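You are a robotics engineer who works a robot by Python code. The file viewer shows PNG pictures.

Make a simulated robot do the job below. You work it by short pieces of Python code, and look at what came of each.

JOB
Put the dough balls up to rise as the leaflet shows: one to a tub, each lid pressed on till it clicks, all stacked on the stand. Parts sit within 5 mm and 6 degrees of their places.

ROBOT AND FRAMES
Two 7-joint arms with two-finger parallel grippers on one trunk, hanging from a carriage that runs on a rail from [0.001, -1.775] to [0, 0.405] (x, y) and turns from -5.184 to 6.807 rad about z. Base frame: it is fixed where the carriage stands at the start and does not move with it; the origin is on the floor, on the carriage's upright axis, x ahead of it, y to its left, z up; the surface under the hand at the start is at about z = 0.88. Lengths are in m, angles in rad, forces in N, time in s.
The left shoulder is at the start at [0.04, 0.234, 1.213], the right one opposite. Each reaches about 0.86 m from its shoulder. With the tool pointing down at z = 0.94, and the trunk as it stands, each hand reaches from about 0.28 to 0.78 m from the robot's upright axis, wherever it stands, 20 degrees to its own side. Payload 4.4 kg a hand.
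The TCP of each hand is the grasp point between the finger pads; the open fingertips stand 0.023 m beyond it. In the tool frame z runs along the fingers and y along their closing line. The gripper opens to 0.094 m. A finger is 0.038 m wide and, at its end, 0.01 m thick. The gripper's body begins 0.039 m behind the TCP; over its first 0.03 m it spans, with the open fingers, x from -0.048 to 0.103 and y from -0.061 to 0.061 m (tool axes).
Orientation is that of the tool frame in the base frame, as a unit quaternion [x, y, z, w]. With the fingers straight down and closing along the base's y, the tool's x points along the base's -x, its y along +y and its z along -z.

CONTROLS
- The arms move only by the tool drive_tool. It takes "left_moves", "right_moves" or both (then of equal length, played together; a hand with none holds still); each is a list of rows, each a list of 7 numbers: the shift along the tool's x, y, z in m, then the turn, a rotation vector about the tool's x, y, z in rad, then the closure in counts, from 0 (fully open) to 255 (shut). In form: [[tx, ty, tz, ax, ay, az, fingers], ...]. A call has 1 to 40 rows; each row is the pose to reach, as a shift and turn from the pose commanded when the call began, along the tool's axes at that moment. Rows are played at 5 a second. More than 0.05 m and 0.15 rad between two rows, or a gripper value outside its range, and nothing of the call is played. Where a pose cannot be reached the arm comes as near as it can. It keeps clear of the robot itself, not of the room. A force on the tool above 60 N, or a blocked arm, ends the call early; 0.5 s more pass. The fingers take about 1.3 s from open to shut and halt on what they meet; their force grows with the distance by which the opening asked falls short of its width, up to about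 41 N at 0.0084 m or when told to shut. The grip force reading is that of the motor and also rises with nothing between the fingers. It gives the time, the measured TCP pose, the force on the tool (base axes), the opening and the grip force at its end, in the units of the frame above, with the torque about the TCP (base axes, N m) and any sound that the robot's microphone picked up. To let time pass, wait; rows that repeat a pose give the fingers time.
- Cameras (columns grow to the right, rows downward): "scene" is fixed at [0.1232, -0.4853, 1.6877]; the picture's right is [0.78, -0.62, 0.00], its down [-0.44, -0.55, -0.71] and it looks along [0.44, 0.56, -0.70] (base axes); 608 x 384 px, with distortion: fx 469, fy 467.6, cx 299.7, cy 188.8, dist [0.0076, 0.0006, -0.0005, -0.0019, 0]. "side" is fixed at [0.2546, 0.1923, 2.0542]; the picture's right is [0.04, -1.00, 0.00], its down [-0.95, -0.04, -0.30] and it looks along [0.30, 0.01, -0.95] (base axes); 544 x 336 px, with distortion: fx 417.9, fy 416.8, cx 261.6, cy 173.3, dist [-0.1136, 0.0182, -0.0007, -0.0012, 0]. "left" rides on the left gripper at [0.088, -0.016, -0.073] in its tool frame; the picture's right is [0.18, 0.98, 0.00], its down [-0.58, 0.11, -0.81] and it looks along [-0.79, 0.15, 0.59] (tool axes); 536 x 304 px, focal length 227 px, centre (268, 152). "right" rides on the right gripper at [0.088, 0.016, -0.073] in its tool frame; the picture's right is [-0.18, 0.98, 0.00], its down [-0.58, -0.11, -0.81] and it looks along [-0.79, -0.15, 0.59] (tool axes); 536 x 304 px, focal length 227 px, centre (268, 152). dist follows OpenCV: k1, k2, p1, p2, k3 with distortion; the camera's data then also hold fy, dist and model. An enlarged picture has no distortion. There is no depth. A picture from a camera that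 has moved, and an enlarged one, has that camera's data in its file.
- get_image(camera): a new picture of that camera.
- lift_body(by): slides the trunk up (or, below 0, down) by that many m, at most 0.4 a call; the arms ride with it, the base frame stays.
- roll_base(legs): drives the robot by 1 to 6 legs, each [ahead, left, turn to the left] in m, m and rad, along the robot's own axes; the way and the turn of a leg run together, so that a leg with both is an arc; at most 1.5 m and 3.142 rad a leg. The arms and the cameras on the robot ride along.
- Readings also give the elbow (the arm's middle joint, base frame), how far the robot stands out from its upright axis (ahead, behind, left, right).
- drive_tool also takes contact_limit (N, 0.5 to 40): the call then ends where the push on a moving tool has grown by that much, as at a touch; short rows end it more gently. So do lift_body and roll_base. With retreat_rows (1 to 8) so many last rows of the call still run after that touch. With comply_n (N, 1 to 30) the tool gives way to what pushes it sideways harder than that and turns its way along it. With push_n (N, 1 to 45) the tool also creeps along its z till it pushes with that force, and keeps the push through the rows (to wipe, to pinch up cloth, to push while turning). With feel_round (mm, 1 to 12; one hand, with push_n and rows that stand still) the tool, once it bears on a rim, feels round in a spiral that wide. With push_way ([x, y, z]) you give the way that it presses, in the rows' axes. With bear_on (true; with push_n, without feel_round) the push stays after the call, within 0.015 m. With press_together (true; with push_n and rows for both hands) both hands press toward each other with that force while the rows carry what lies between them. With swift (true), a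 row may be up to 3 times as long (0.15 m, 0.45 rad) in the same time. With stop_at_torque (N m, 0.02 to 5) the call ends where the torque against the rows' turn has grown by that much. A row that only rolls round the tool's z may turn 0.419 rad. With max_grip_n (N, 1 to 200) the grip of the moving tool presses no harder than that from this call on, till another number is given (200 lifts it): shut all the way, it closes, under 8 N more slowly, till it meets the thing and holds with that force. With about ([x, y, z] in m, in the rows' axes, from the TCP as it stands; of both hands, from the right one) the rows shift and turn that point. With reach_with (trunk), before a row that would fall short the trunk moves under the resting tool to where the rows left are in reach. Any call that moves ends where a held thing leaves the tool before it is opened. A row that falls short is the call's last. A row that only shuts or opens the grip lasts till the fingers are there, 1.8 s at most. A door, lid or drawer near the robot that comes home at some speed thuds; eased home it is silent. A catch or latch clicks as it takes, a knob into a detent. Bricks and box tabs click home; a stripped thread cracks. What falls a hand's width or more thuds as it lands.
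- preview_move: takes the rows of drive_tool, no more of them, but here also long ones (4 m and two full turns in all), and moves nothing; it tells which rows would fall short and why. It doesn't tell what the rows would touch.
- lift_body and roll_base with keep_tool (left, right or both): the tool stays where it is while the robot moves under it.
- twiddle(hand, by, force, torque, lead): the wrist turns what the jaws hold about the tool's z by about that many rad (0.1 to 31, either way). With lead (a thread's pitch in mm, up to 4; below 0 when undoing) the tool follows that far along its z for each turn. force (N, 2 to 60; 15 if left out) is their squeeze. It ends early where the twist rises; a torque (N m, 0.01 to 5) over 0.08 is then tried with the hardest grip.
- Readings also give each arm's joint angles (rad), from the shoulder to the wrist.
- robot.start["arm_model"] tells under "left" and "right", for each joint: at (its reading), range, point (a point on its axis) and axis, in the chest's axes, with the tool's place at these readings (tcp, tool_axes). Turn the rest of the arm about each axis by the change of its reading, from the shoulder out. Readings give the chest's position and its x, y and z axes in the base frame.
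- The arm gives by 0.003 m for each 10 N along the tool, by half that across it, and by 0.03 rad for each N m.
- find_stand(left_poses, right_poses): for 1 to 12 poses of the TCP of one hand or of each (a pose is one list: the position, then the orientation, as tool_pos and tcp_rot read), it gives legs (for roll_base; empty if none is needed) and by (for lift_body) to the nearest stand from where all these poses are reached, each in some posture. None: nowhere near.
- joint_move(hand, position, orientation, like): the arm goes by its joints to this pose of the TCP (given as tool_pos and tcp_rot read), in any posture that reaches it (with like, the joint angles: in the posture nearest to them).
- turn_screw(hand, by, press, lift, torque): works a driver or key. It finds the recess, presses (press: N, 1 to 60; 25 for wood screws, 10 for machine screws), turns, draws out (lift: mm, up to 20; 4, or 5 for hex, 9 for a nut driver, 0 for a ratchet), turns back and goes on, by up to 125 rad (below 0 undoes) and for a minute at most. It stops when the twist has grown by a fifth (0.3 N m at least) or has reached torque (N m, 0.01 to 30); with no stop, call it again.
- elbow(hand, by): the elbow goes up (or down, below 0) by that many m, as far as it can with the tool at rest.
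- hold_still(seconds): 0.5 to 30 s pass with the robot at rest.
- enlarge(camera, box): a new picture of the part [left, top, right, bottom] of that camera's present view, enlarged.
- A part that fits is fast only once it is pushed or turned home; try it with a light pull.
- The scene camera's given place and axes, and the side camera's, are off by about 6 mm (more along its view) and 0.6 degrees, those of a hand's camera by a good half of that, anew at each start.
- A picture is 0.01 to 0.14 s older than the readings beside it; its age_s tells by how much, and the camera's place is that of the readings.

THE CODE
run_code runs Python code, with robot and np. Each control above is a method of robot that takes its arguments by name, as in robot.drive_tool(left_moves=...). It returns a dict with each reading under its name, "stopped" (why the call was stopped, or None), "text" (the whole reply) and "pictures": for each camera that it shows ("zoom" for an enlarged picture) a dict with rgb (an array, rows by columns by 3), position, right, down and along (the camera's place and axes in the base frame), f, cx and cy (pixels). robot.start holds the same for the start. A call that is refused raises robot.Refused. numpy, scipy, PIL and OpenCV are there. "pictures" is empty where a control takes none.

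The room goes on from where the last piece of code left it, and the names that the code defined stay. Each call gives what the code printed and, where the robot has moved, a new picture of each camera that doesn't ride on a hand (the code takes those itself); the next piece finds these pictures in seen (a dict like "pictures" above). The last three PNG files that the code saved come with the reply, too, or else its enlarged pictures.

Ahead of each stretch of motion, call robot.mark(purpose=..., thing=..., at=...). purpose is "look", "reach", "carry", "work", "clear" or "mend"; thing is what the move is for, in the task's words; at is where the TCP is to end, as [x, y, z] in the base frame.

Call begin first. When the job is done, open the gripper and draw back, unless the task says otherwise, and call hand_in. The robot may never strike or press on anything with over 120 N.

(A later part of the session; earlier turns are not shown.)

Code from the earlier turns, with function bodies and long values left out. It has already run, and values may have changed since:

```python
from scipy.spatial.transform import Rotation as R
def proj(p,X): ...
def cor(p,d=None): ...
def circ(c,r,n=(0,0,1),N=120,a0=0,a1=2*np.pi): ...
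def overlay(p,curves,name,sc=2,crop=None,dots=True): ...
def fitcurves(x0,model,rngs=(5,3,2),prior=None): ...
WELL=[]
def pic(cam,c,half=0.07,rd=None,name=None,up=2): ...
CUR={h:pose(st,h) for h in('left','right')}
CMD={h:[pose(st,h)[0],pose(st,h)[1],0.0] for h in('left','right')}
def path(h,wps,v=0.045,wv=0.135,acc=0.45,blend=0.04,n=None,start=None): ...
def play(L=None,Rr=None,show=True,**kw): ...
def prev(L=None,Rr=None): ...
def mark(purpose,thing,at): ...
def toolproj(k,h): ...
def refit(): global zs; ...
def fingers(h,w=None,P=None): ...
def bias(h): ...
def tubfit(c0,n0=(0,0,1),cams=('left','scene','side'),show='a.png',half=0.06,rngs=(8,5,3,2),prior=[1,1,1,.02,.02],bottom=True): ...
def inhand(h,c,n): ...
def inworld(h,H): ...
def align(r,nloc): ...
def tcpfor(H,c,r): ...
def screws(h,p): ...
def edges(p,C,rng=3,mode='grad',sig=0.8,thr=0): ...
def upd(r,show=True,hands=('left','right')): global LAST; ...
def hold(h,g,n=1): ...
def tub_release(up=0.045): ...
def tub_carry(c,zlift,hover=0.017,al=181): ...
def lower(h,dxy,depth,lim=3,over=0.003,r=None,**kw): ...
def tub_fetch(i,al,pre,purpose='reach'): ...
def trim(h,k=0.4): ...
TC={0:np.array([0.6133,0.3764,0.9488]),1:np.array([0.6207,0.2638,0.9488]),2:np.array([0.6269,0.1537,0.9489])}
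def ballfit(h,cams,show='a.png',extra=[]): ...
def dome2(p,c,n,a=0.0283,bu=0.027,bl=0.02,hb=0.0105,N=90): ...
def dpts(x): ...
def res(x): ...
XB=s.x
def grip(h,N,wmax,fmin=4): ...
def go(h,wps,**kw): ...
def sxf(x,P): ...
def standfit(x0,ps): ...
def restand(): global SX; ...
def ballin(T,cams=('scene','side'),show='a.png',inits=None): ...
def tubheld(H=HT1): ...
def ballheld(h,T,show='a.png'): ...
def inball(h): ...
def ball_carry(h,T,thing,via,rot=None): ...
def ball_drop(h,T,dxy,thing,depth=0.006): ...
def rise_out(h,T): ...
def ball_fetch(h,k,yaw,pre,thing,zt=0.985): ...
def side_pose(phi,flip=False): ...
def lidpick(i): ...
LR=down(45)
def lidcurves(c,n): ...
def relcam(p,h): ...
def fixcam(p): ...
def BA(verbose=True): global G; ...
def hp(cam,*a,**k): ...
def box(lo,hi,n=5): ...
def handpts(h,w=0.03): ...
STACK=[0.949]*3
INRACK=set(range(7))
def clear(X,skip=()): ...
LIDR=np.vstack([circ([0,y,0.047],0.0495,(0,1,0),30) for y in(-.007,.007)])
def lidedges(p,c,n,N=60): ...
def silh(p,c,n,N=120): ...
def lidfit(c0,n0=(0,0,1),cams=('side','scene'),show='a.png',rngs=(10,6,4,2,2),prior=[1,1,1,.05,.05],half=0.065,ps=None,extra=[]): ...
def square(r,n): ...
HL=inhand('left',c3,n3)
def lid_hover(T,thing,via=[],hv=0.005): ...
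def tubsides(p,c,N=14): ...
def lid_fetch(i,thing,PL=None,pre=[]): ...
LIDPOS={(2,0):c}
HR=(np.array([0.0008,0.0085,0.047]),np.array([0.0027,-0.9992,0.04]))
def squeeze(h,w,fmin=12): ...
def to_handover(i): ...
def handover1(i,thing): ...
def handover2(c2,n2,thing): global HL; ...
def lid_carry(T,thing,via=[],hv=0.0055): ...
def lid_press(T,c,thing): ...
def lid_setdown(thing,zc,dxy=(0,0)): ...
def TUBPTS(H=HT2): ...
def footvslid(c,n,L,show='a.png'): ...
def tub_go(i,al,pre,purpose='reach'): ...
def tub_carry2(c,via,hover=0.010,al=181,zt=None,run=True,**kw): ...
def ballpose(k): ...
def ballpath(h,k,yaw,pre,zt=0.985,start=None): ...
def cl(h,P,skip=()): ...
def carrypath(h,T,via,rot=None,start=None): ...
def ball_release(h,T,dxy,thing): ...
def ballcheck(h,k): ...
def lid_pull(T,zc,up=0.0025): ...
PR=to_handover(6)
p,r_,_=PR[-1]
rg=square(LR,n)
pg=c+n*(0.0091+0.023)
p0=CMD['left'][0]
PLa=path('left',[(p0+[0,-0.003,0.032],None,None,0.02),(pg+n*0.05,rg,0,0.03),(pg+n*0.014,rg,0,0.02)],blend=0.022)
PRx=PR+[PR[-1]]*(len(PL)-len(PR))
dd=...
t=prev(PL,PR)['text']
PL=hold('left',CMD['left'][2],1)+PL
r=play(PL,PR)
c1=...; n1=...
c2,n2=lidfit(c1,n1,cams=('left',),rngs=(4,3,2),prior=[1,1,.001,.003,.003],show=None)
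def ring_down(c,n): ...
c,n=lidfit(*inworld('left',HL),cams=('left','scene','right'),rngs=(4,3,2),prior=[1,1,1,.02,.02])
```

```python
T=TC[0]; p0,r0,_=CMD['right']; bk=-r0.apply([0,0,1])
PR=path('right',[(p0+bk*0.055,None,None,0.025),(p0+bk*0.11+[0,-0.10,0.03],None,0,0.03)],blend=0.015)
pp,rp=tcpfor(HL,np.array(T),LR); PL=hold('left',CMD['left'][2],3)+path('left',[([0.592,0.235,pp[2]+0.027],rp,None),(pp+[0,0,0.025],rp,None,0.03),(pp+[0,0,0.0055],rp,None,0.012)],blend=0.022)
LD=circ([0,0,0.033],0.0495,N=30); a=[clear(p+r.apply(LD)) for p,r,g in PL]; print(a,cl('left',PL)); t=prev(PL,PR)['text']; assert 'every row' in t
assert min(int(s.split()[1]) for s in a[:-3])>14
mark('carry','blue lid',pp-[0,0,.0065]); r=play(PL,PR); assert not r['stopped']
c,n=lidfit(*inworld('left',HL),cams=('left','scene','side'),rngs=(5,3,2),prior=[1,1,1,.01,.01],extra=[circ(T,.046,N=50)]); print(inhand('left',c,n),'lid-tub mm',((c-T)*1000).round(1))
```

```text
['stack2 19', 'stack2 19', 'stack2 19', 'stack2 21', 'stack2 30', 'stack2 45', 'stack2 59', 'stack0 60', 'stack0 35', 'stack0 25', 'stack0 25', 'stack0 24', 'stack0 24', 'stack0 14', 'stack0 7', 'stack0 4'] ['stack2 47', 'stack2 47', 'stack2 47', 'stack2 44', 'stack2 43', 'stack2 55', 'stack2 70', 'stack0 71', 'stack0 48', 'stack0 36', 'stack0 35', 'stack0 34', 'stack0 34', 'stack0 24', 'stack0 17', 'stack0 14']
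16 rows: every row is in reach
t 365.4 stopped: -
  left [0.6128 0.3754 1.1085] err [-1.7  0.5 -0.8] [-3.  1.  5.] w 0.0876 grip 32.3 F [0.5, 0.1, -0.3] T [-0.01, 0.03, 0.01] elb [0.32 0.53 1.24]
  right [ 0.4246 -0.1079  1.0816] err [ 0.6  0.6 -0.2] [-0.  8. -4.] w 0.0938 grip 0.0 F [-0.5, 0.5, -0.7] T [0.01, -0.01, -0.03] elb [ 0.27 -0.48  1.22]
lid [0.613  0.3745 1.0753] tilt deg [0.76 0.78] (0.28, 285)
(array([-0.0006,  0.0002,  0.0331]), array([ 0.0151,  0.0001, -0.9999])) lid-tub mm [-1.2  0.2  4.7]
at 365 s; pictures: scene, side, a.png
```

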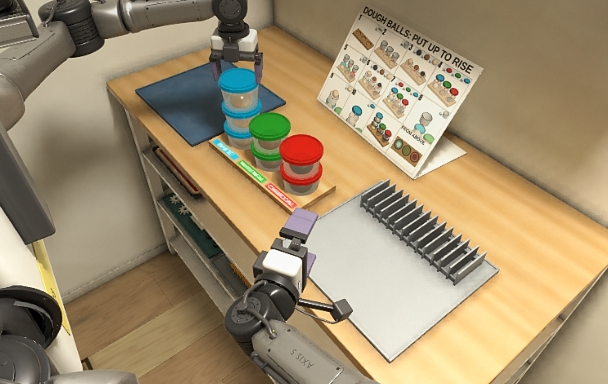

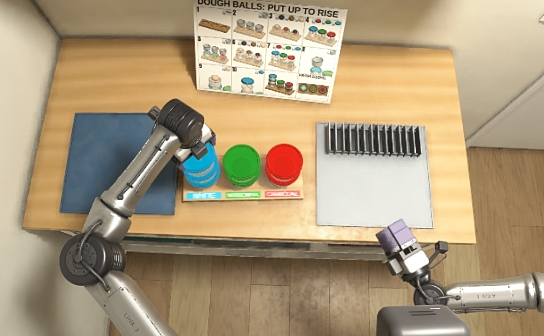

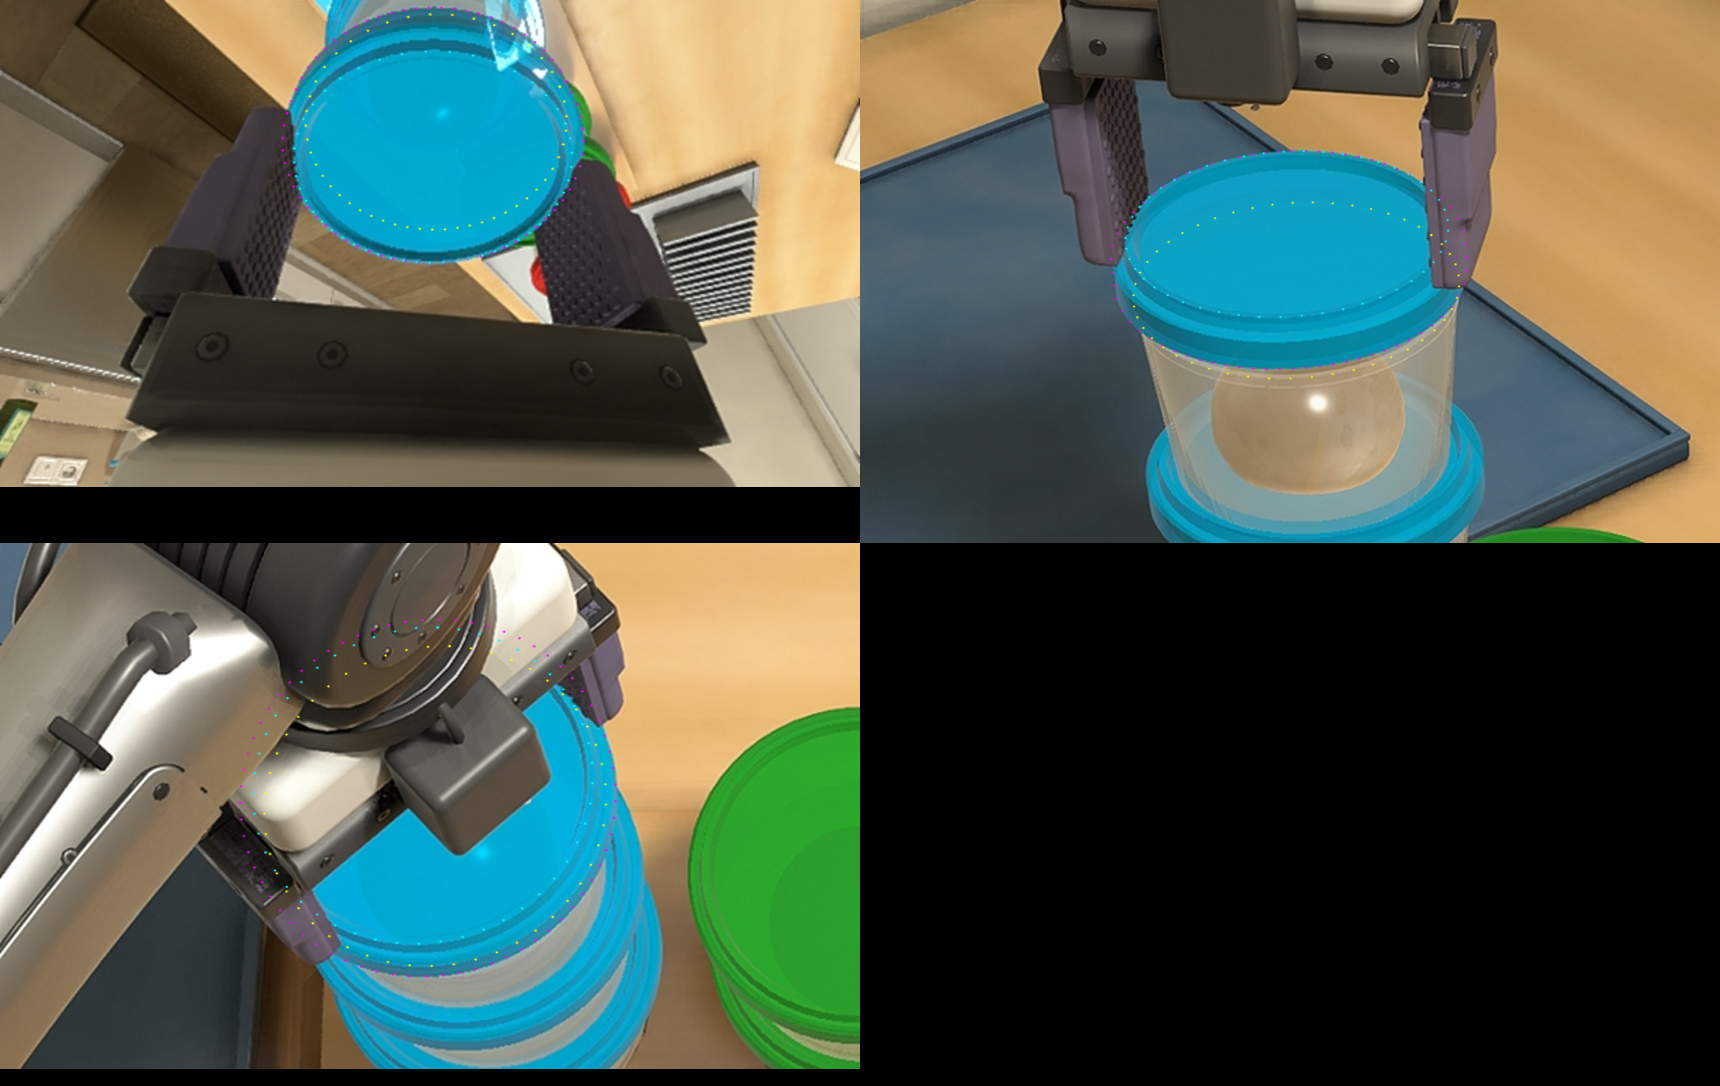

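```python
ok,c1,zc=lid_press(TC[0],c,'blue lid'); print(ok,c1,zc)
if ok:
    lid_pull(TC[0],zc); c1,n1=lidfit(c1+[0,0,.002],cams=('left','scene','side'),rngs=(5,3,2),prior=[1,1,1,.02,.02],show=None)
```

```text
t 367.2 stopped: - heard: snap
  left [0.6155 0.3766 1.0968] err [0.4 1.8 6.1] [3. 3. 3.] w 0.0875 grip 32.6 F [-1.4, 0.4, 10.9] T [0.1, 0.08, 0.02] elb [0.33 0.53 1.24]
lid [0.6152 0.3749 1.0634] tilt deg [0.6  0.44] (0.26, 280)
  went down 0.0116 lid-tub mm [ 1.   0.6 -7.2]
True [0.6152 0.3749 1.0634] 1.0968
t 368.3 stopped: -
  left [0.6144 0.3749 1.0995] err [-0.7  0.1  0.2] [-1.  2.  3.] w 0.0875 grip 32.2 F [-0.2, -0.4, -1.0] T [0.01, -0.05, -0.01] elb [0.33 0.53 1.24]
lid [0.6145 0.374  1.0662] tilt deg [0.71 0.62] (0.27, 291)
at 368 s; pictures: scene, side, a.png
```

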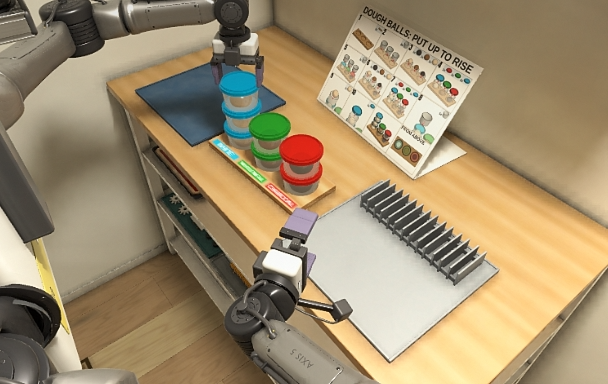

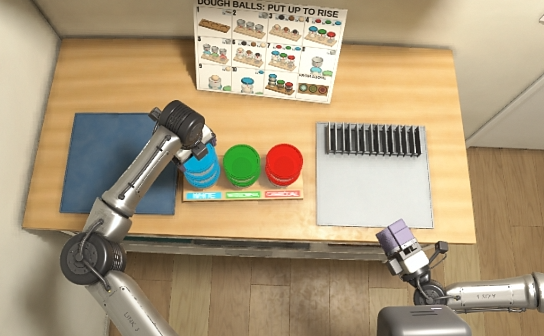

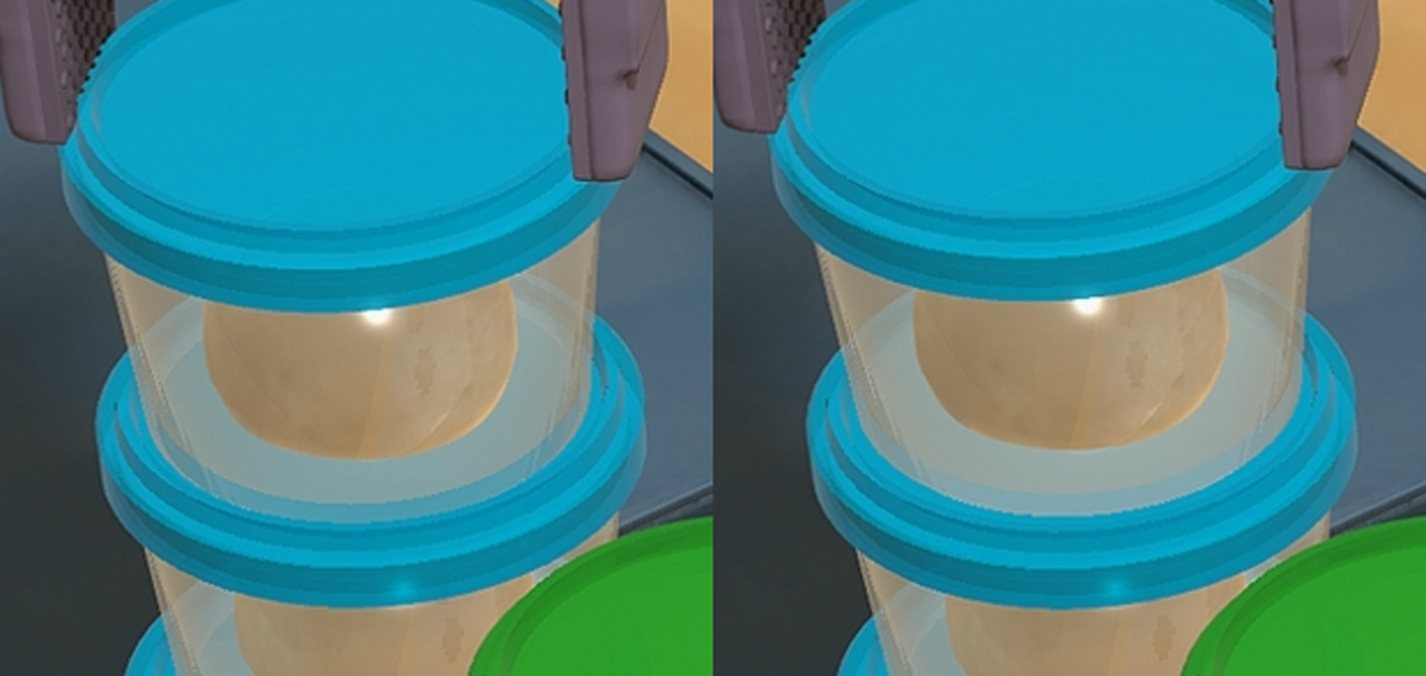

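```python
lid_setdown('blue lid',zc,(-0.0003,0.0003)); STACK[0]=1.079
c,n=lidfit(np.r_[TC[0][:2],1.064],cams=('left','scene','side'),rngs=(5,3,2),prior=[1,1,1,.02,.02]); LIDPOS[(0,2)]=c; print(inhand('left',c,n))
p0=CMD['left'][0]; PL=path('left',[(p0+[0,0,0.012],None,0,0.012),(p0+[0,0,0.05],None,0,0.03),([0.45,0.52,1.17],None,0)],blend=0.015); print(cl('left',PL)); print(prev(PL,None)['text'])
```

```text
down [0.6145 0.3755 1.0968] [0.5, -0.3, 1.4]
open 0.0938
lid [0.6138 0.374  1.064 ] tilt deg [0.12 0.16] (0.24, 302)
(array([-0.0012,  0.0004,  0.0326]), array([ 0.0036,  0.0021, -1.    ]))
['stack0 -4', 'stack0 3', 'stack0 26', 'stack0 46', 'stack0 51', 'stack0 55', 'stack0 69', 'stack0 98', 'stack0 120', 'stack0 128']
10 rows: every row is in reach
every row is in reach
at 370 s; pictures: scene, side, a.png
```

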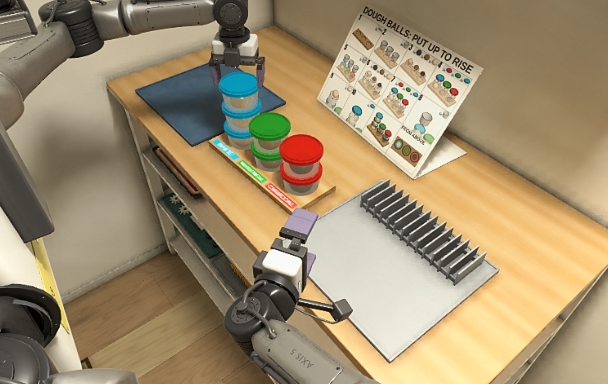

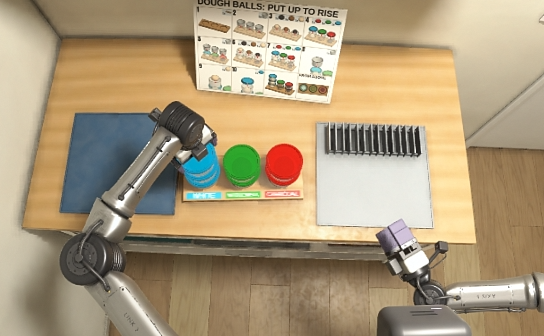

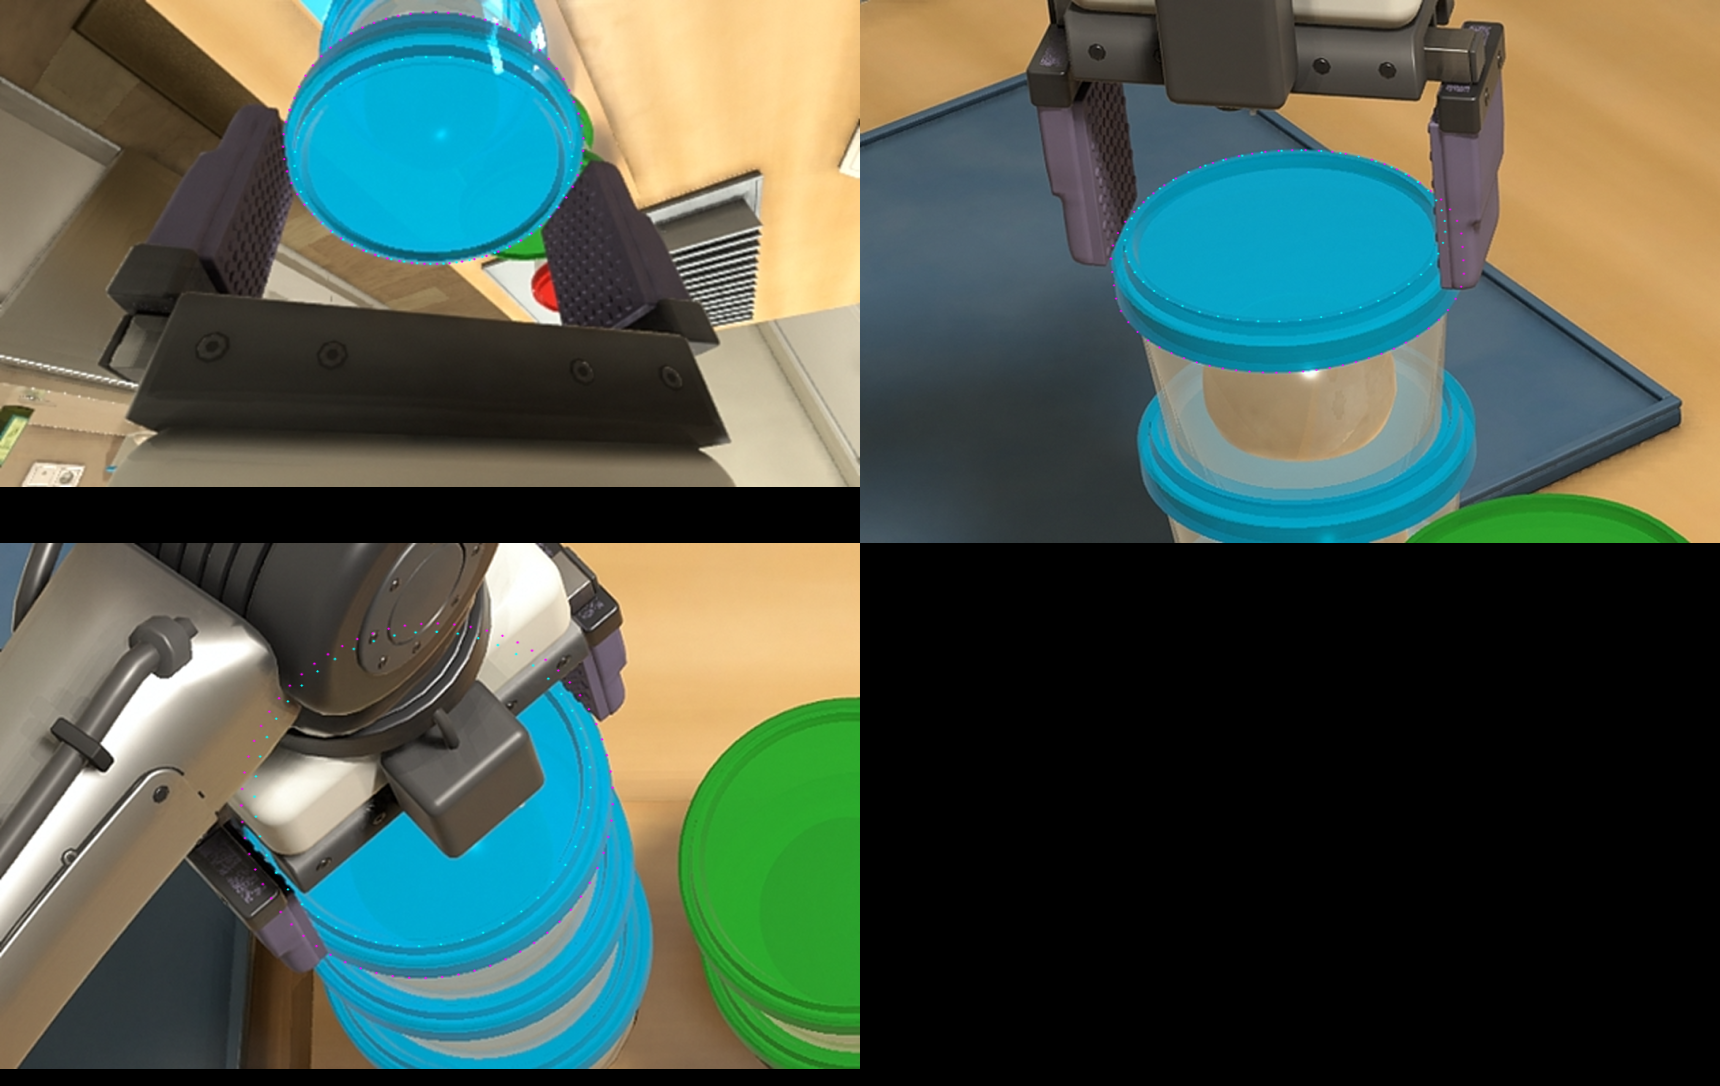

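```python
mark('clear','blue lid',PL[-1][0]); r=play(PL)
restand()
for k in sorted(LIDPOS):
    c,n=lidfit(LIDPOS[k],cams=('scene','side'),rngs=(4,3,2),prior=[1,1,1,.02,.02],show=None); print('   ',k,'off well mm',((c[:2]-WELL[k[0]][:2])*1000).round(1))
pic('scene',[0.62,0.265,0.98],0.15,name='a.png'); pic('side',[0.93,0.2,1.0],0.22,name='b.png'); pic('side',[0.62,0.265,0.98],0.17,name='c.png');
```

```text
t 372.3 stopped: -
  left [0.4476 0.5191 1.1692] err [-2.4 -0.9 -0.8] [-3. -3.  3.] w 0.0938 grip 0.0 F [1.1, 0.5, 0.4] T [-0.01, 0.01, 0.0] elb [0.15 0.63 1.27]
stand shift [ 0.0001 -0.0016 -0.0003] (0.27, 700) [array([0.6137, 0.3748]), array([0.6204, 0.263 ]), array([0.6271, 0.1512])]
lid [0.613  0.3748 0.9418] tilt deg [-0.01  0.19] (0.21, 160)
    (0, 0) off well mm [-0.8  0. ]
lid [0.6146 0.3743 1.0027] tilt deg [0.09 0.37] (0.26, 185)
    (0, 1) off well mm [ 0.9 -0.5]
lid [0.6138 0.3739 1.064 ] tilt deg [0.16 0.18] (0.24, 242)
    (0, 2) off well mm [ 0.  -0.9]
lid [0.6207 0.2617 0.9419] tilt deg [0.04 0.31] (0.24, 163)
    (1, 0) off well mm [ 0.3 -1.3]
lid [0.6203 0.2623 1.0031] tilt deg [0.05 0.17] (0.22, 241)
    (1, 1) off well mm [-0.1 -0.7]
lid [0.6269 0.1496 0.9421] tilt deg [-0.06  0.22] (0.21, 168)
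    (2, 0) off well mm [-0.2 -1.6]
lid [0.6265 0.1488 1.0032] tilt deg [0.08 0.15] (0.24, 238)
    (2, 1) off well mm [-0.6 -2.4]
at 372 s; pictures: scene, side, a.png, b.png, c.png
```

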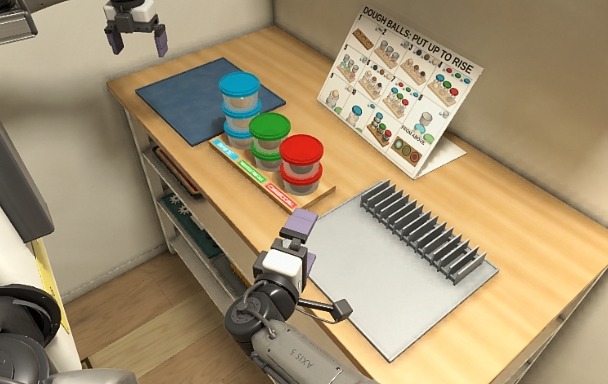

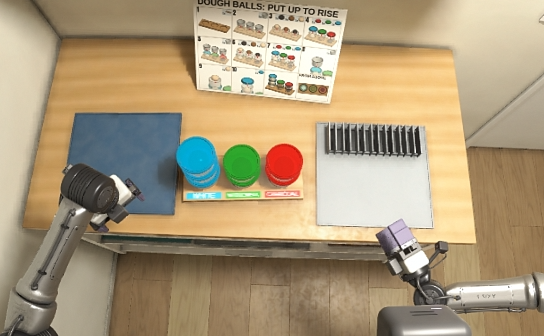

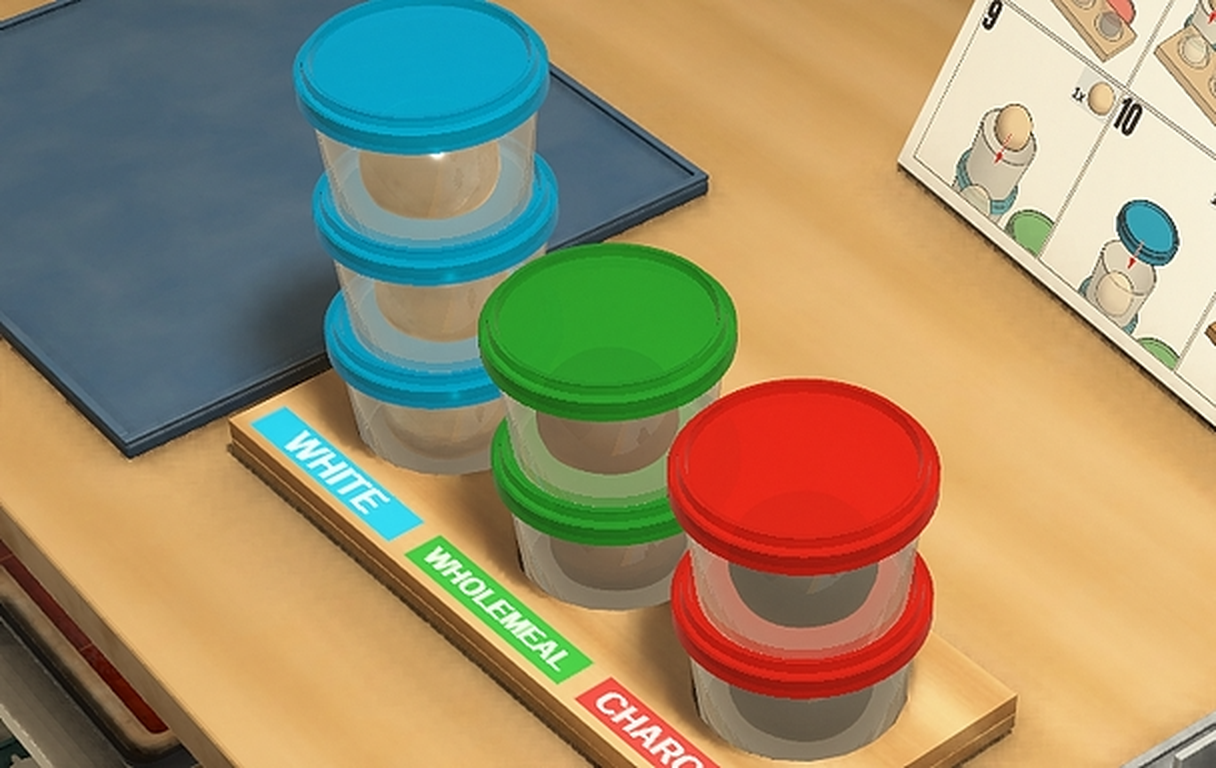

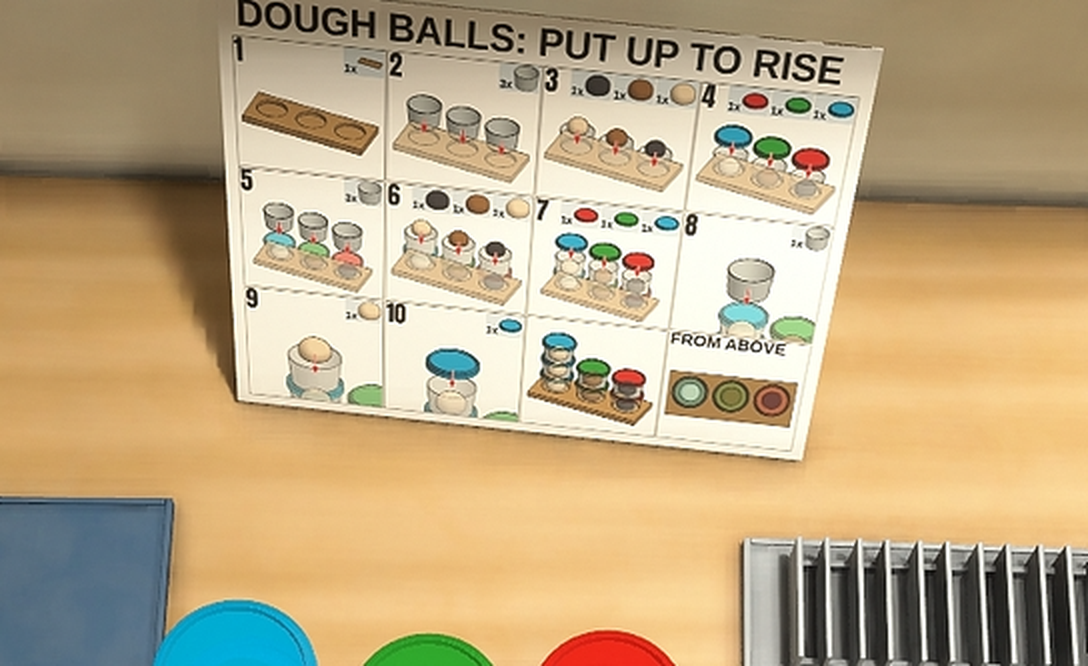

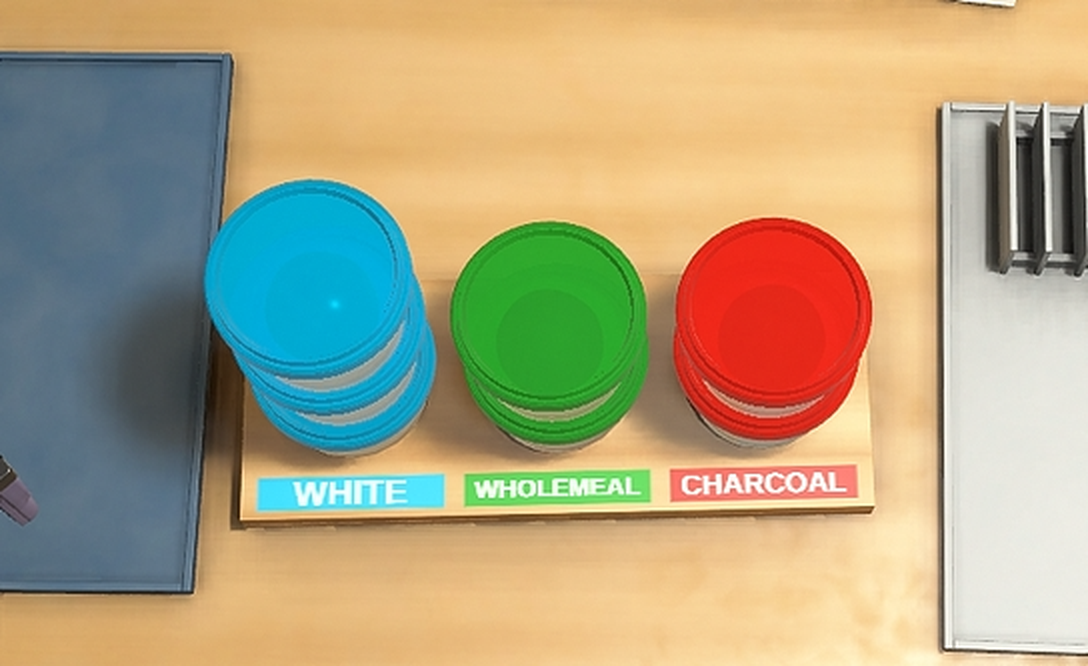

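```python
P=pic('scene',[0.62,0.265,0.98],0.15); cs=[]
for k in sorted(LIDPOS):
    L=LIDPOS[k]; c0=L+[0,0,0.0066-0.0432]; S=pic('scene',c0,0.05); q=cor(S)
    def low(x):
        D=dome2(S,x,[0,0,1],*XB[5:9]); return D
    D=low(c0); v=proj(q,D)[:,1]; keep=v>proj(q,c0[None])[0,1]-5
    if k[0]<2 and k!=(0,2): keep&=proj(q,D)[:,0]<proj(q,c0[None])[0,0]+25
    B=(D-c0)[keep]
    x,f=fitcurves(c0,lambda x:[(S,x+B,'grad')],rngs=(6,4,2),prior=[1,1,.0001]); print(k,'ball off tub axis mm',((x-L)[:2]*1000).round(1),'off well',((x[:2]-WELL[k[0]][:2])*1000).round(1),f); cs.append((x+B)[::3])
overlay(P,cs,'a.png',2.4); print(CUR['left'][2],CUR['right'][2])
```

```text
(0, 0) ball off tub axis mm [-0.4  1.8] off well [-1.6  1.8] (0.19, 31)
(0, 1) ball off tub axis mm [0.2 1.8] off well [1.  1.2] (0.27, 31)
(0, 2) ball off tub axis mm [0.2 0.6] off well [ 0.3 -0.2] (0.63, 49)
(1, 0) ball off tub axis mm [0. 2.] off well [-0.1  0.6] (0.43, 28)
(1, 1) ball off tub axis mm [-0.6  2.5] off well [-0.7  1.8] (0.46, 30)
(2, 0) ball off tub axis mm [ 0.2 -0.2] off well [-0.4 -1.5] (0.3, 46)
(2, 1) ball off tub axis mm [-0.3 -0.5] off well [-0.9 -2.9] (0.48, 49)
0.0938 0.0938
at 372 s; pictures: a.png
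```

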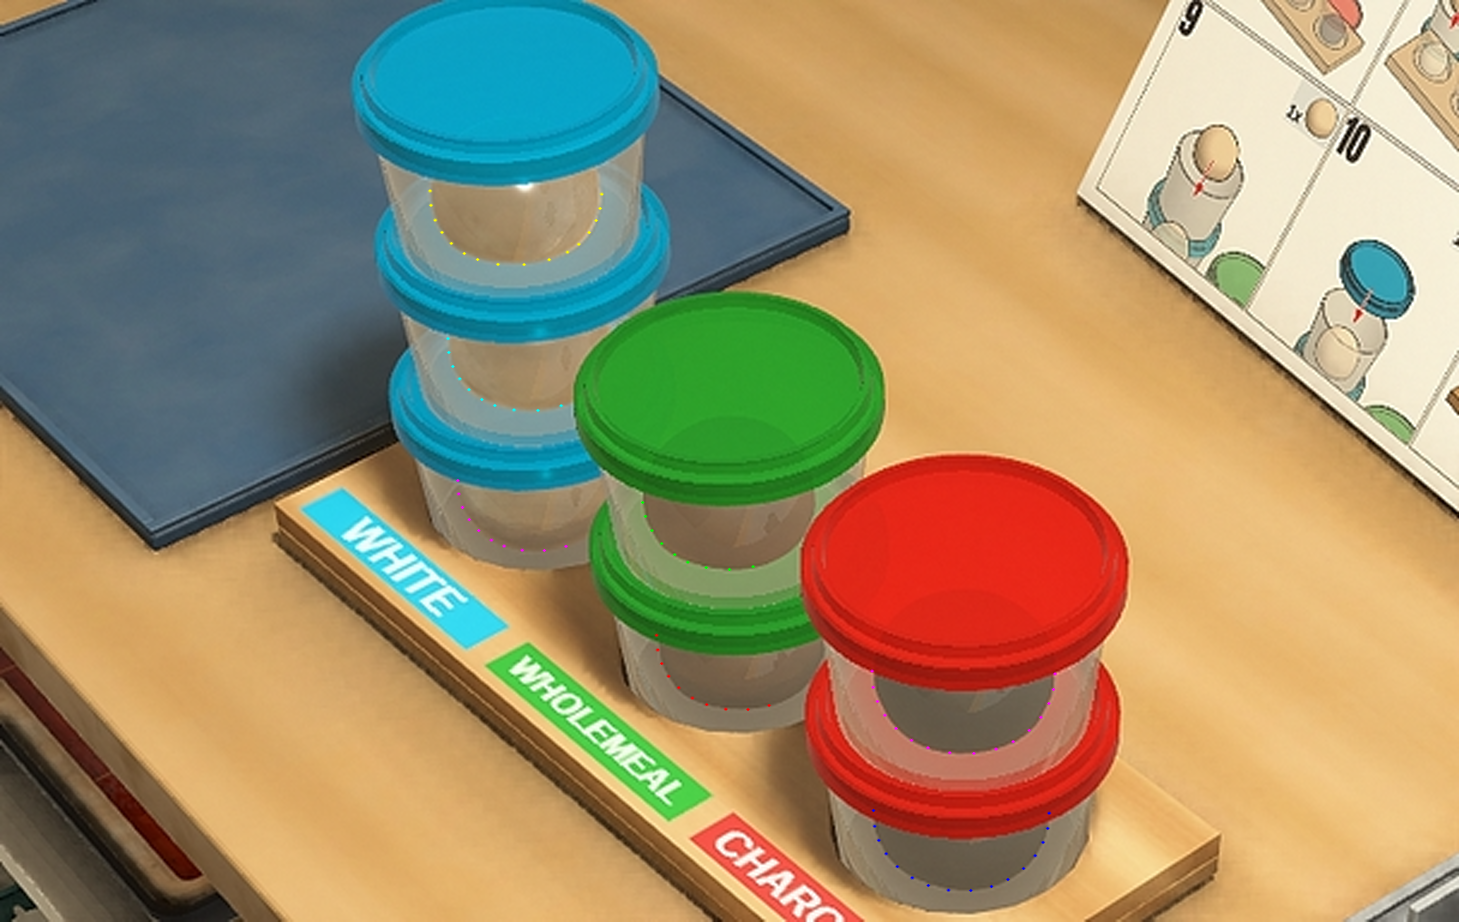

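Request:
hand_in()

```text
Handed in.
```

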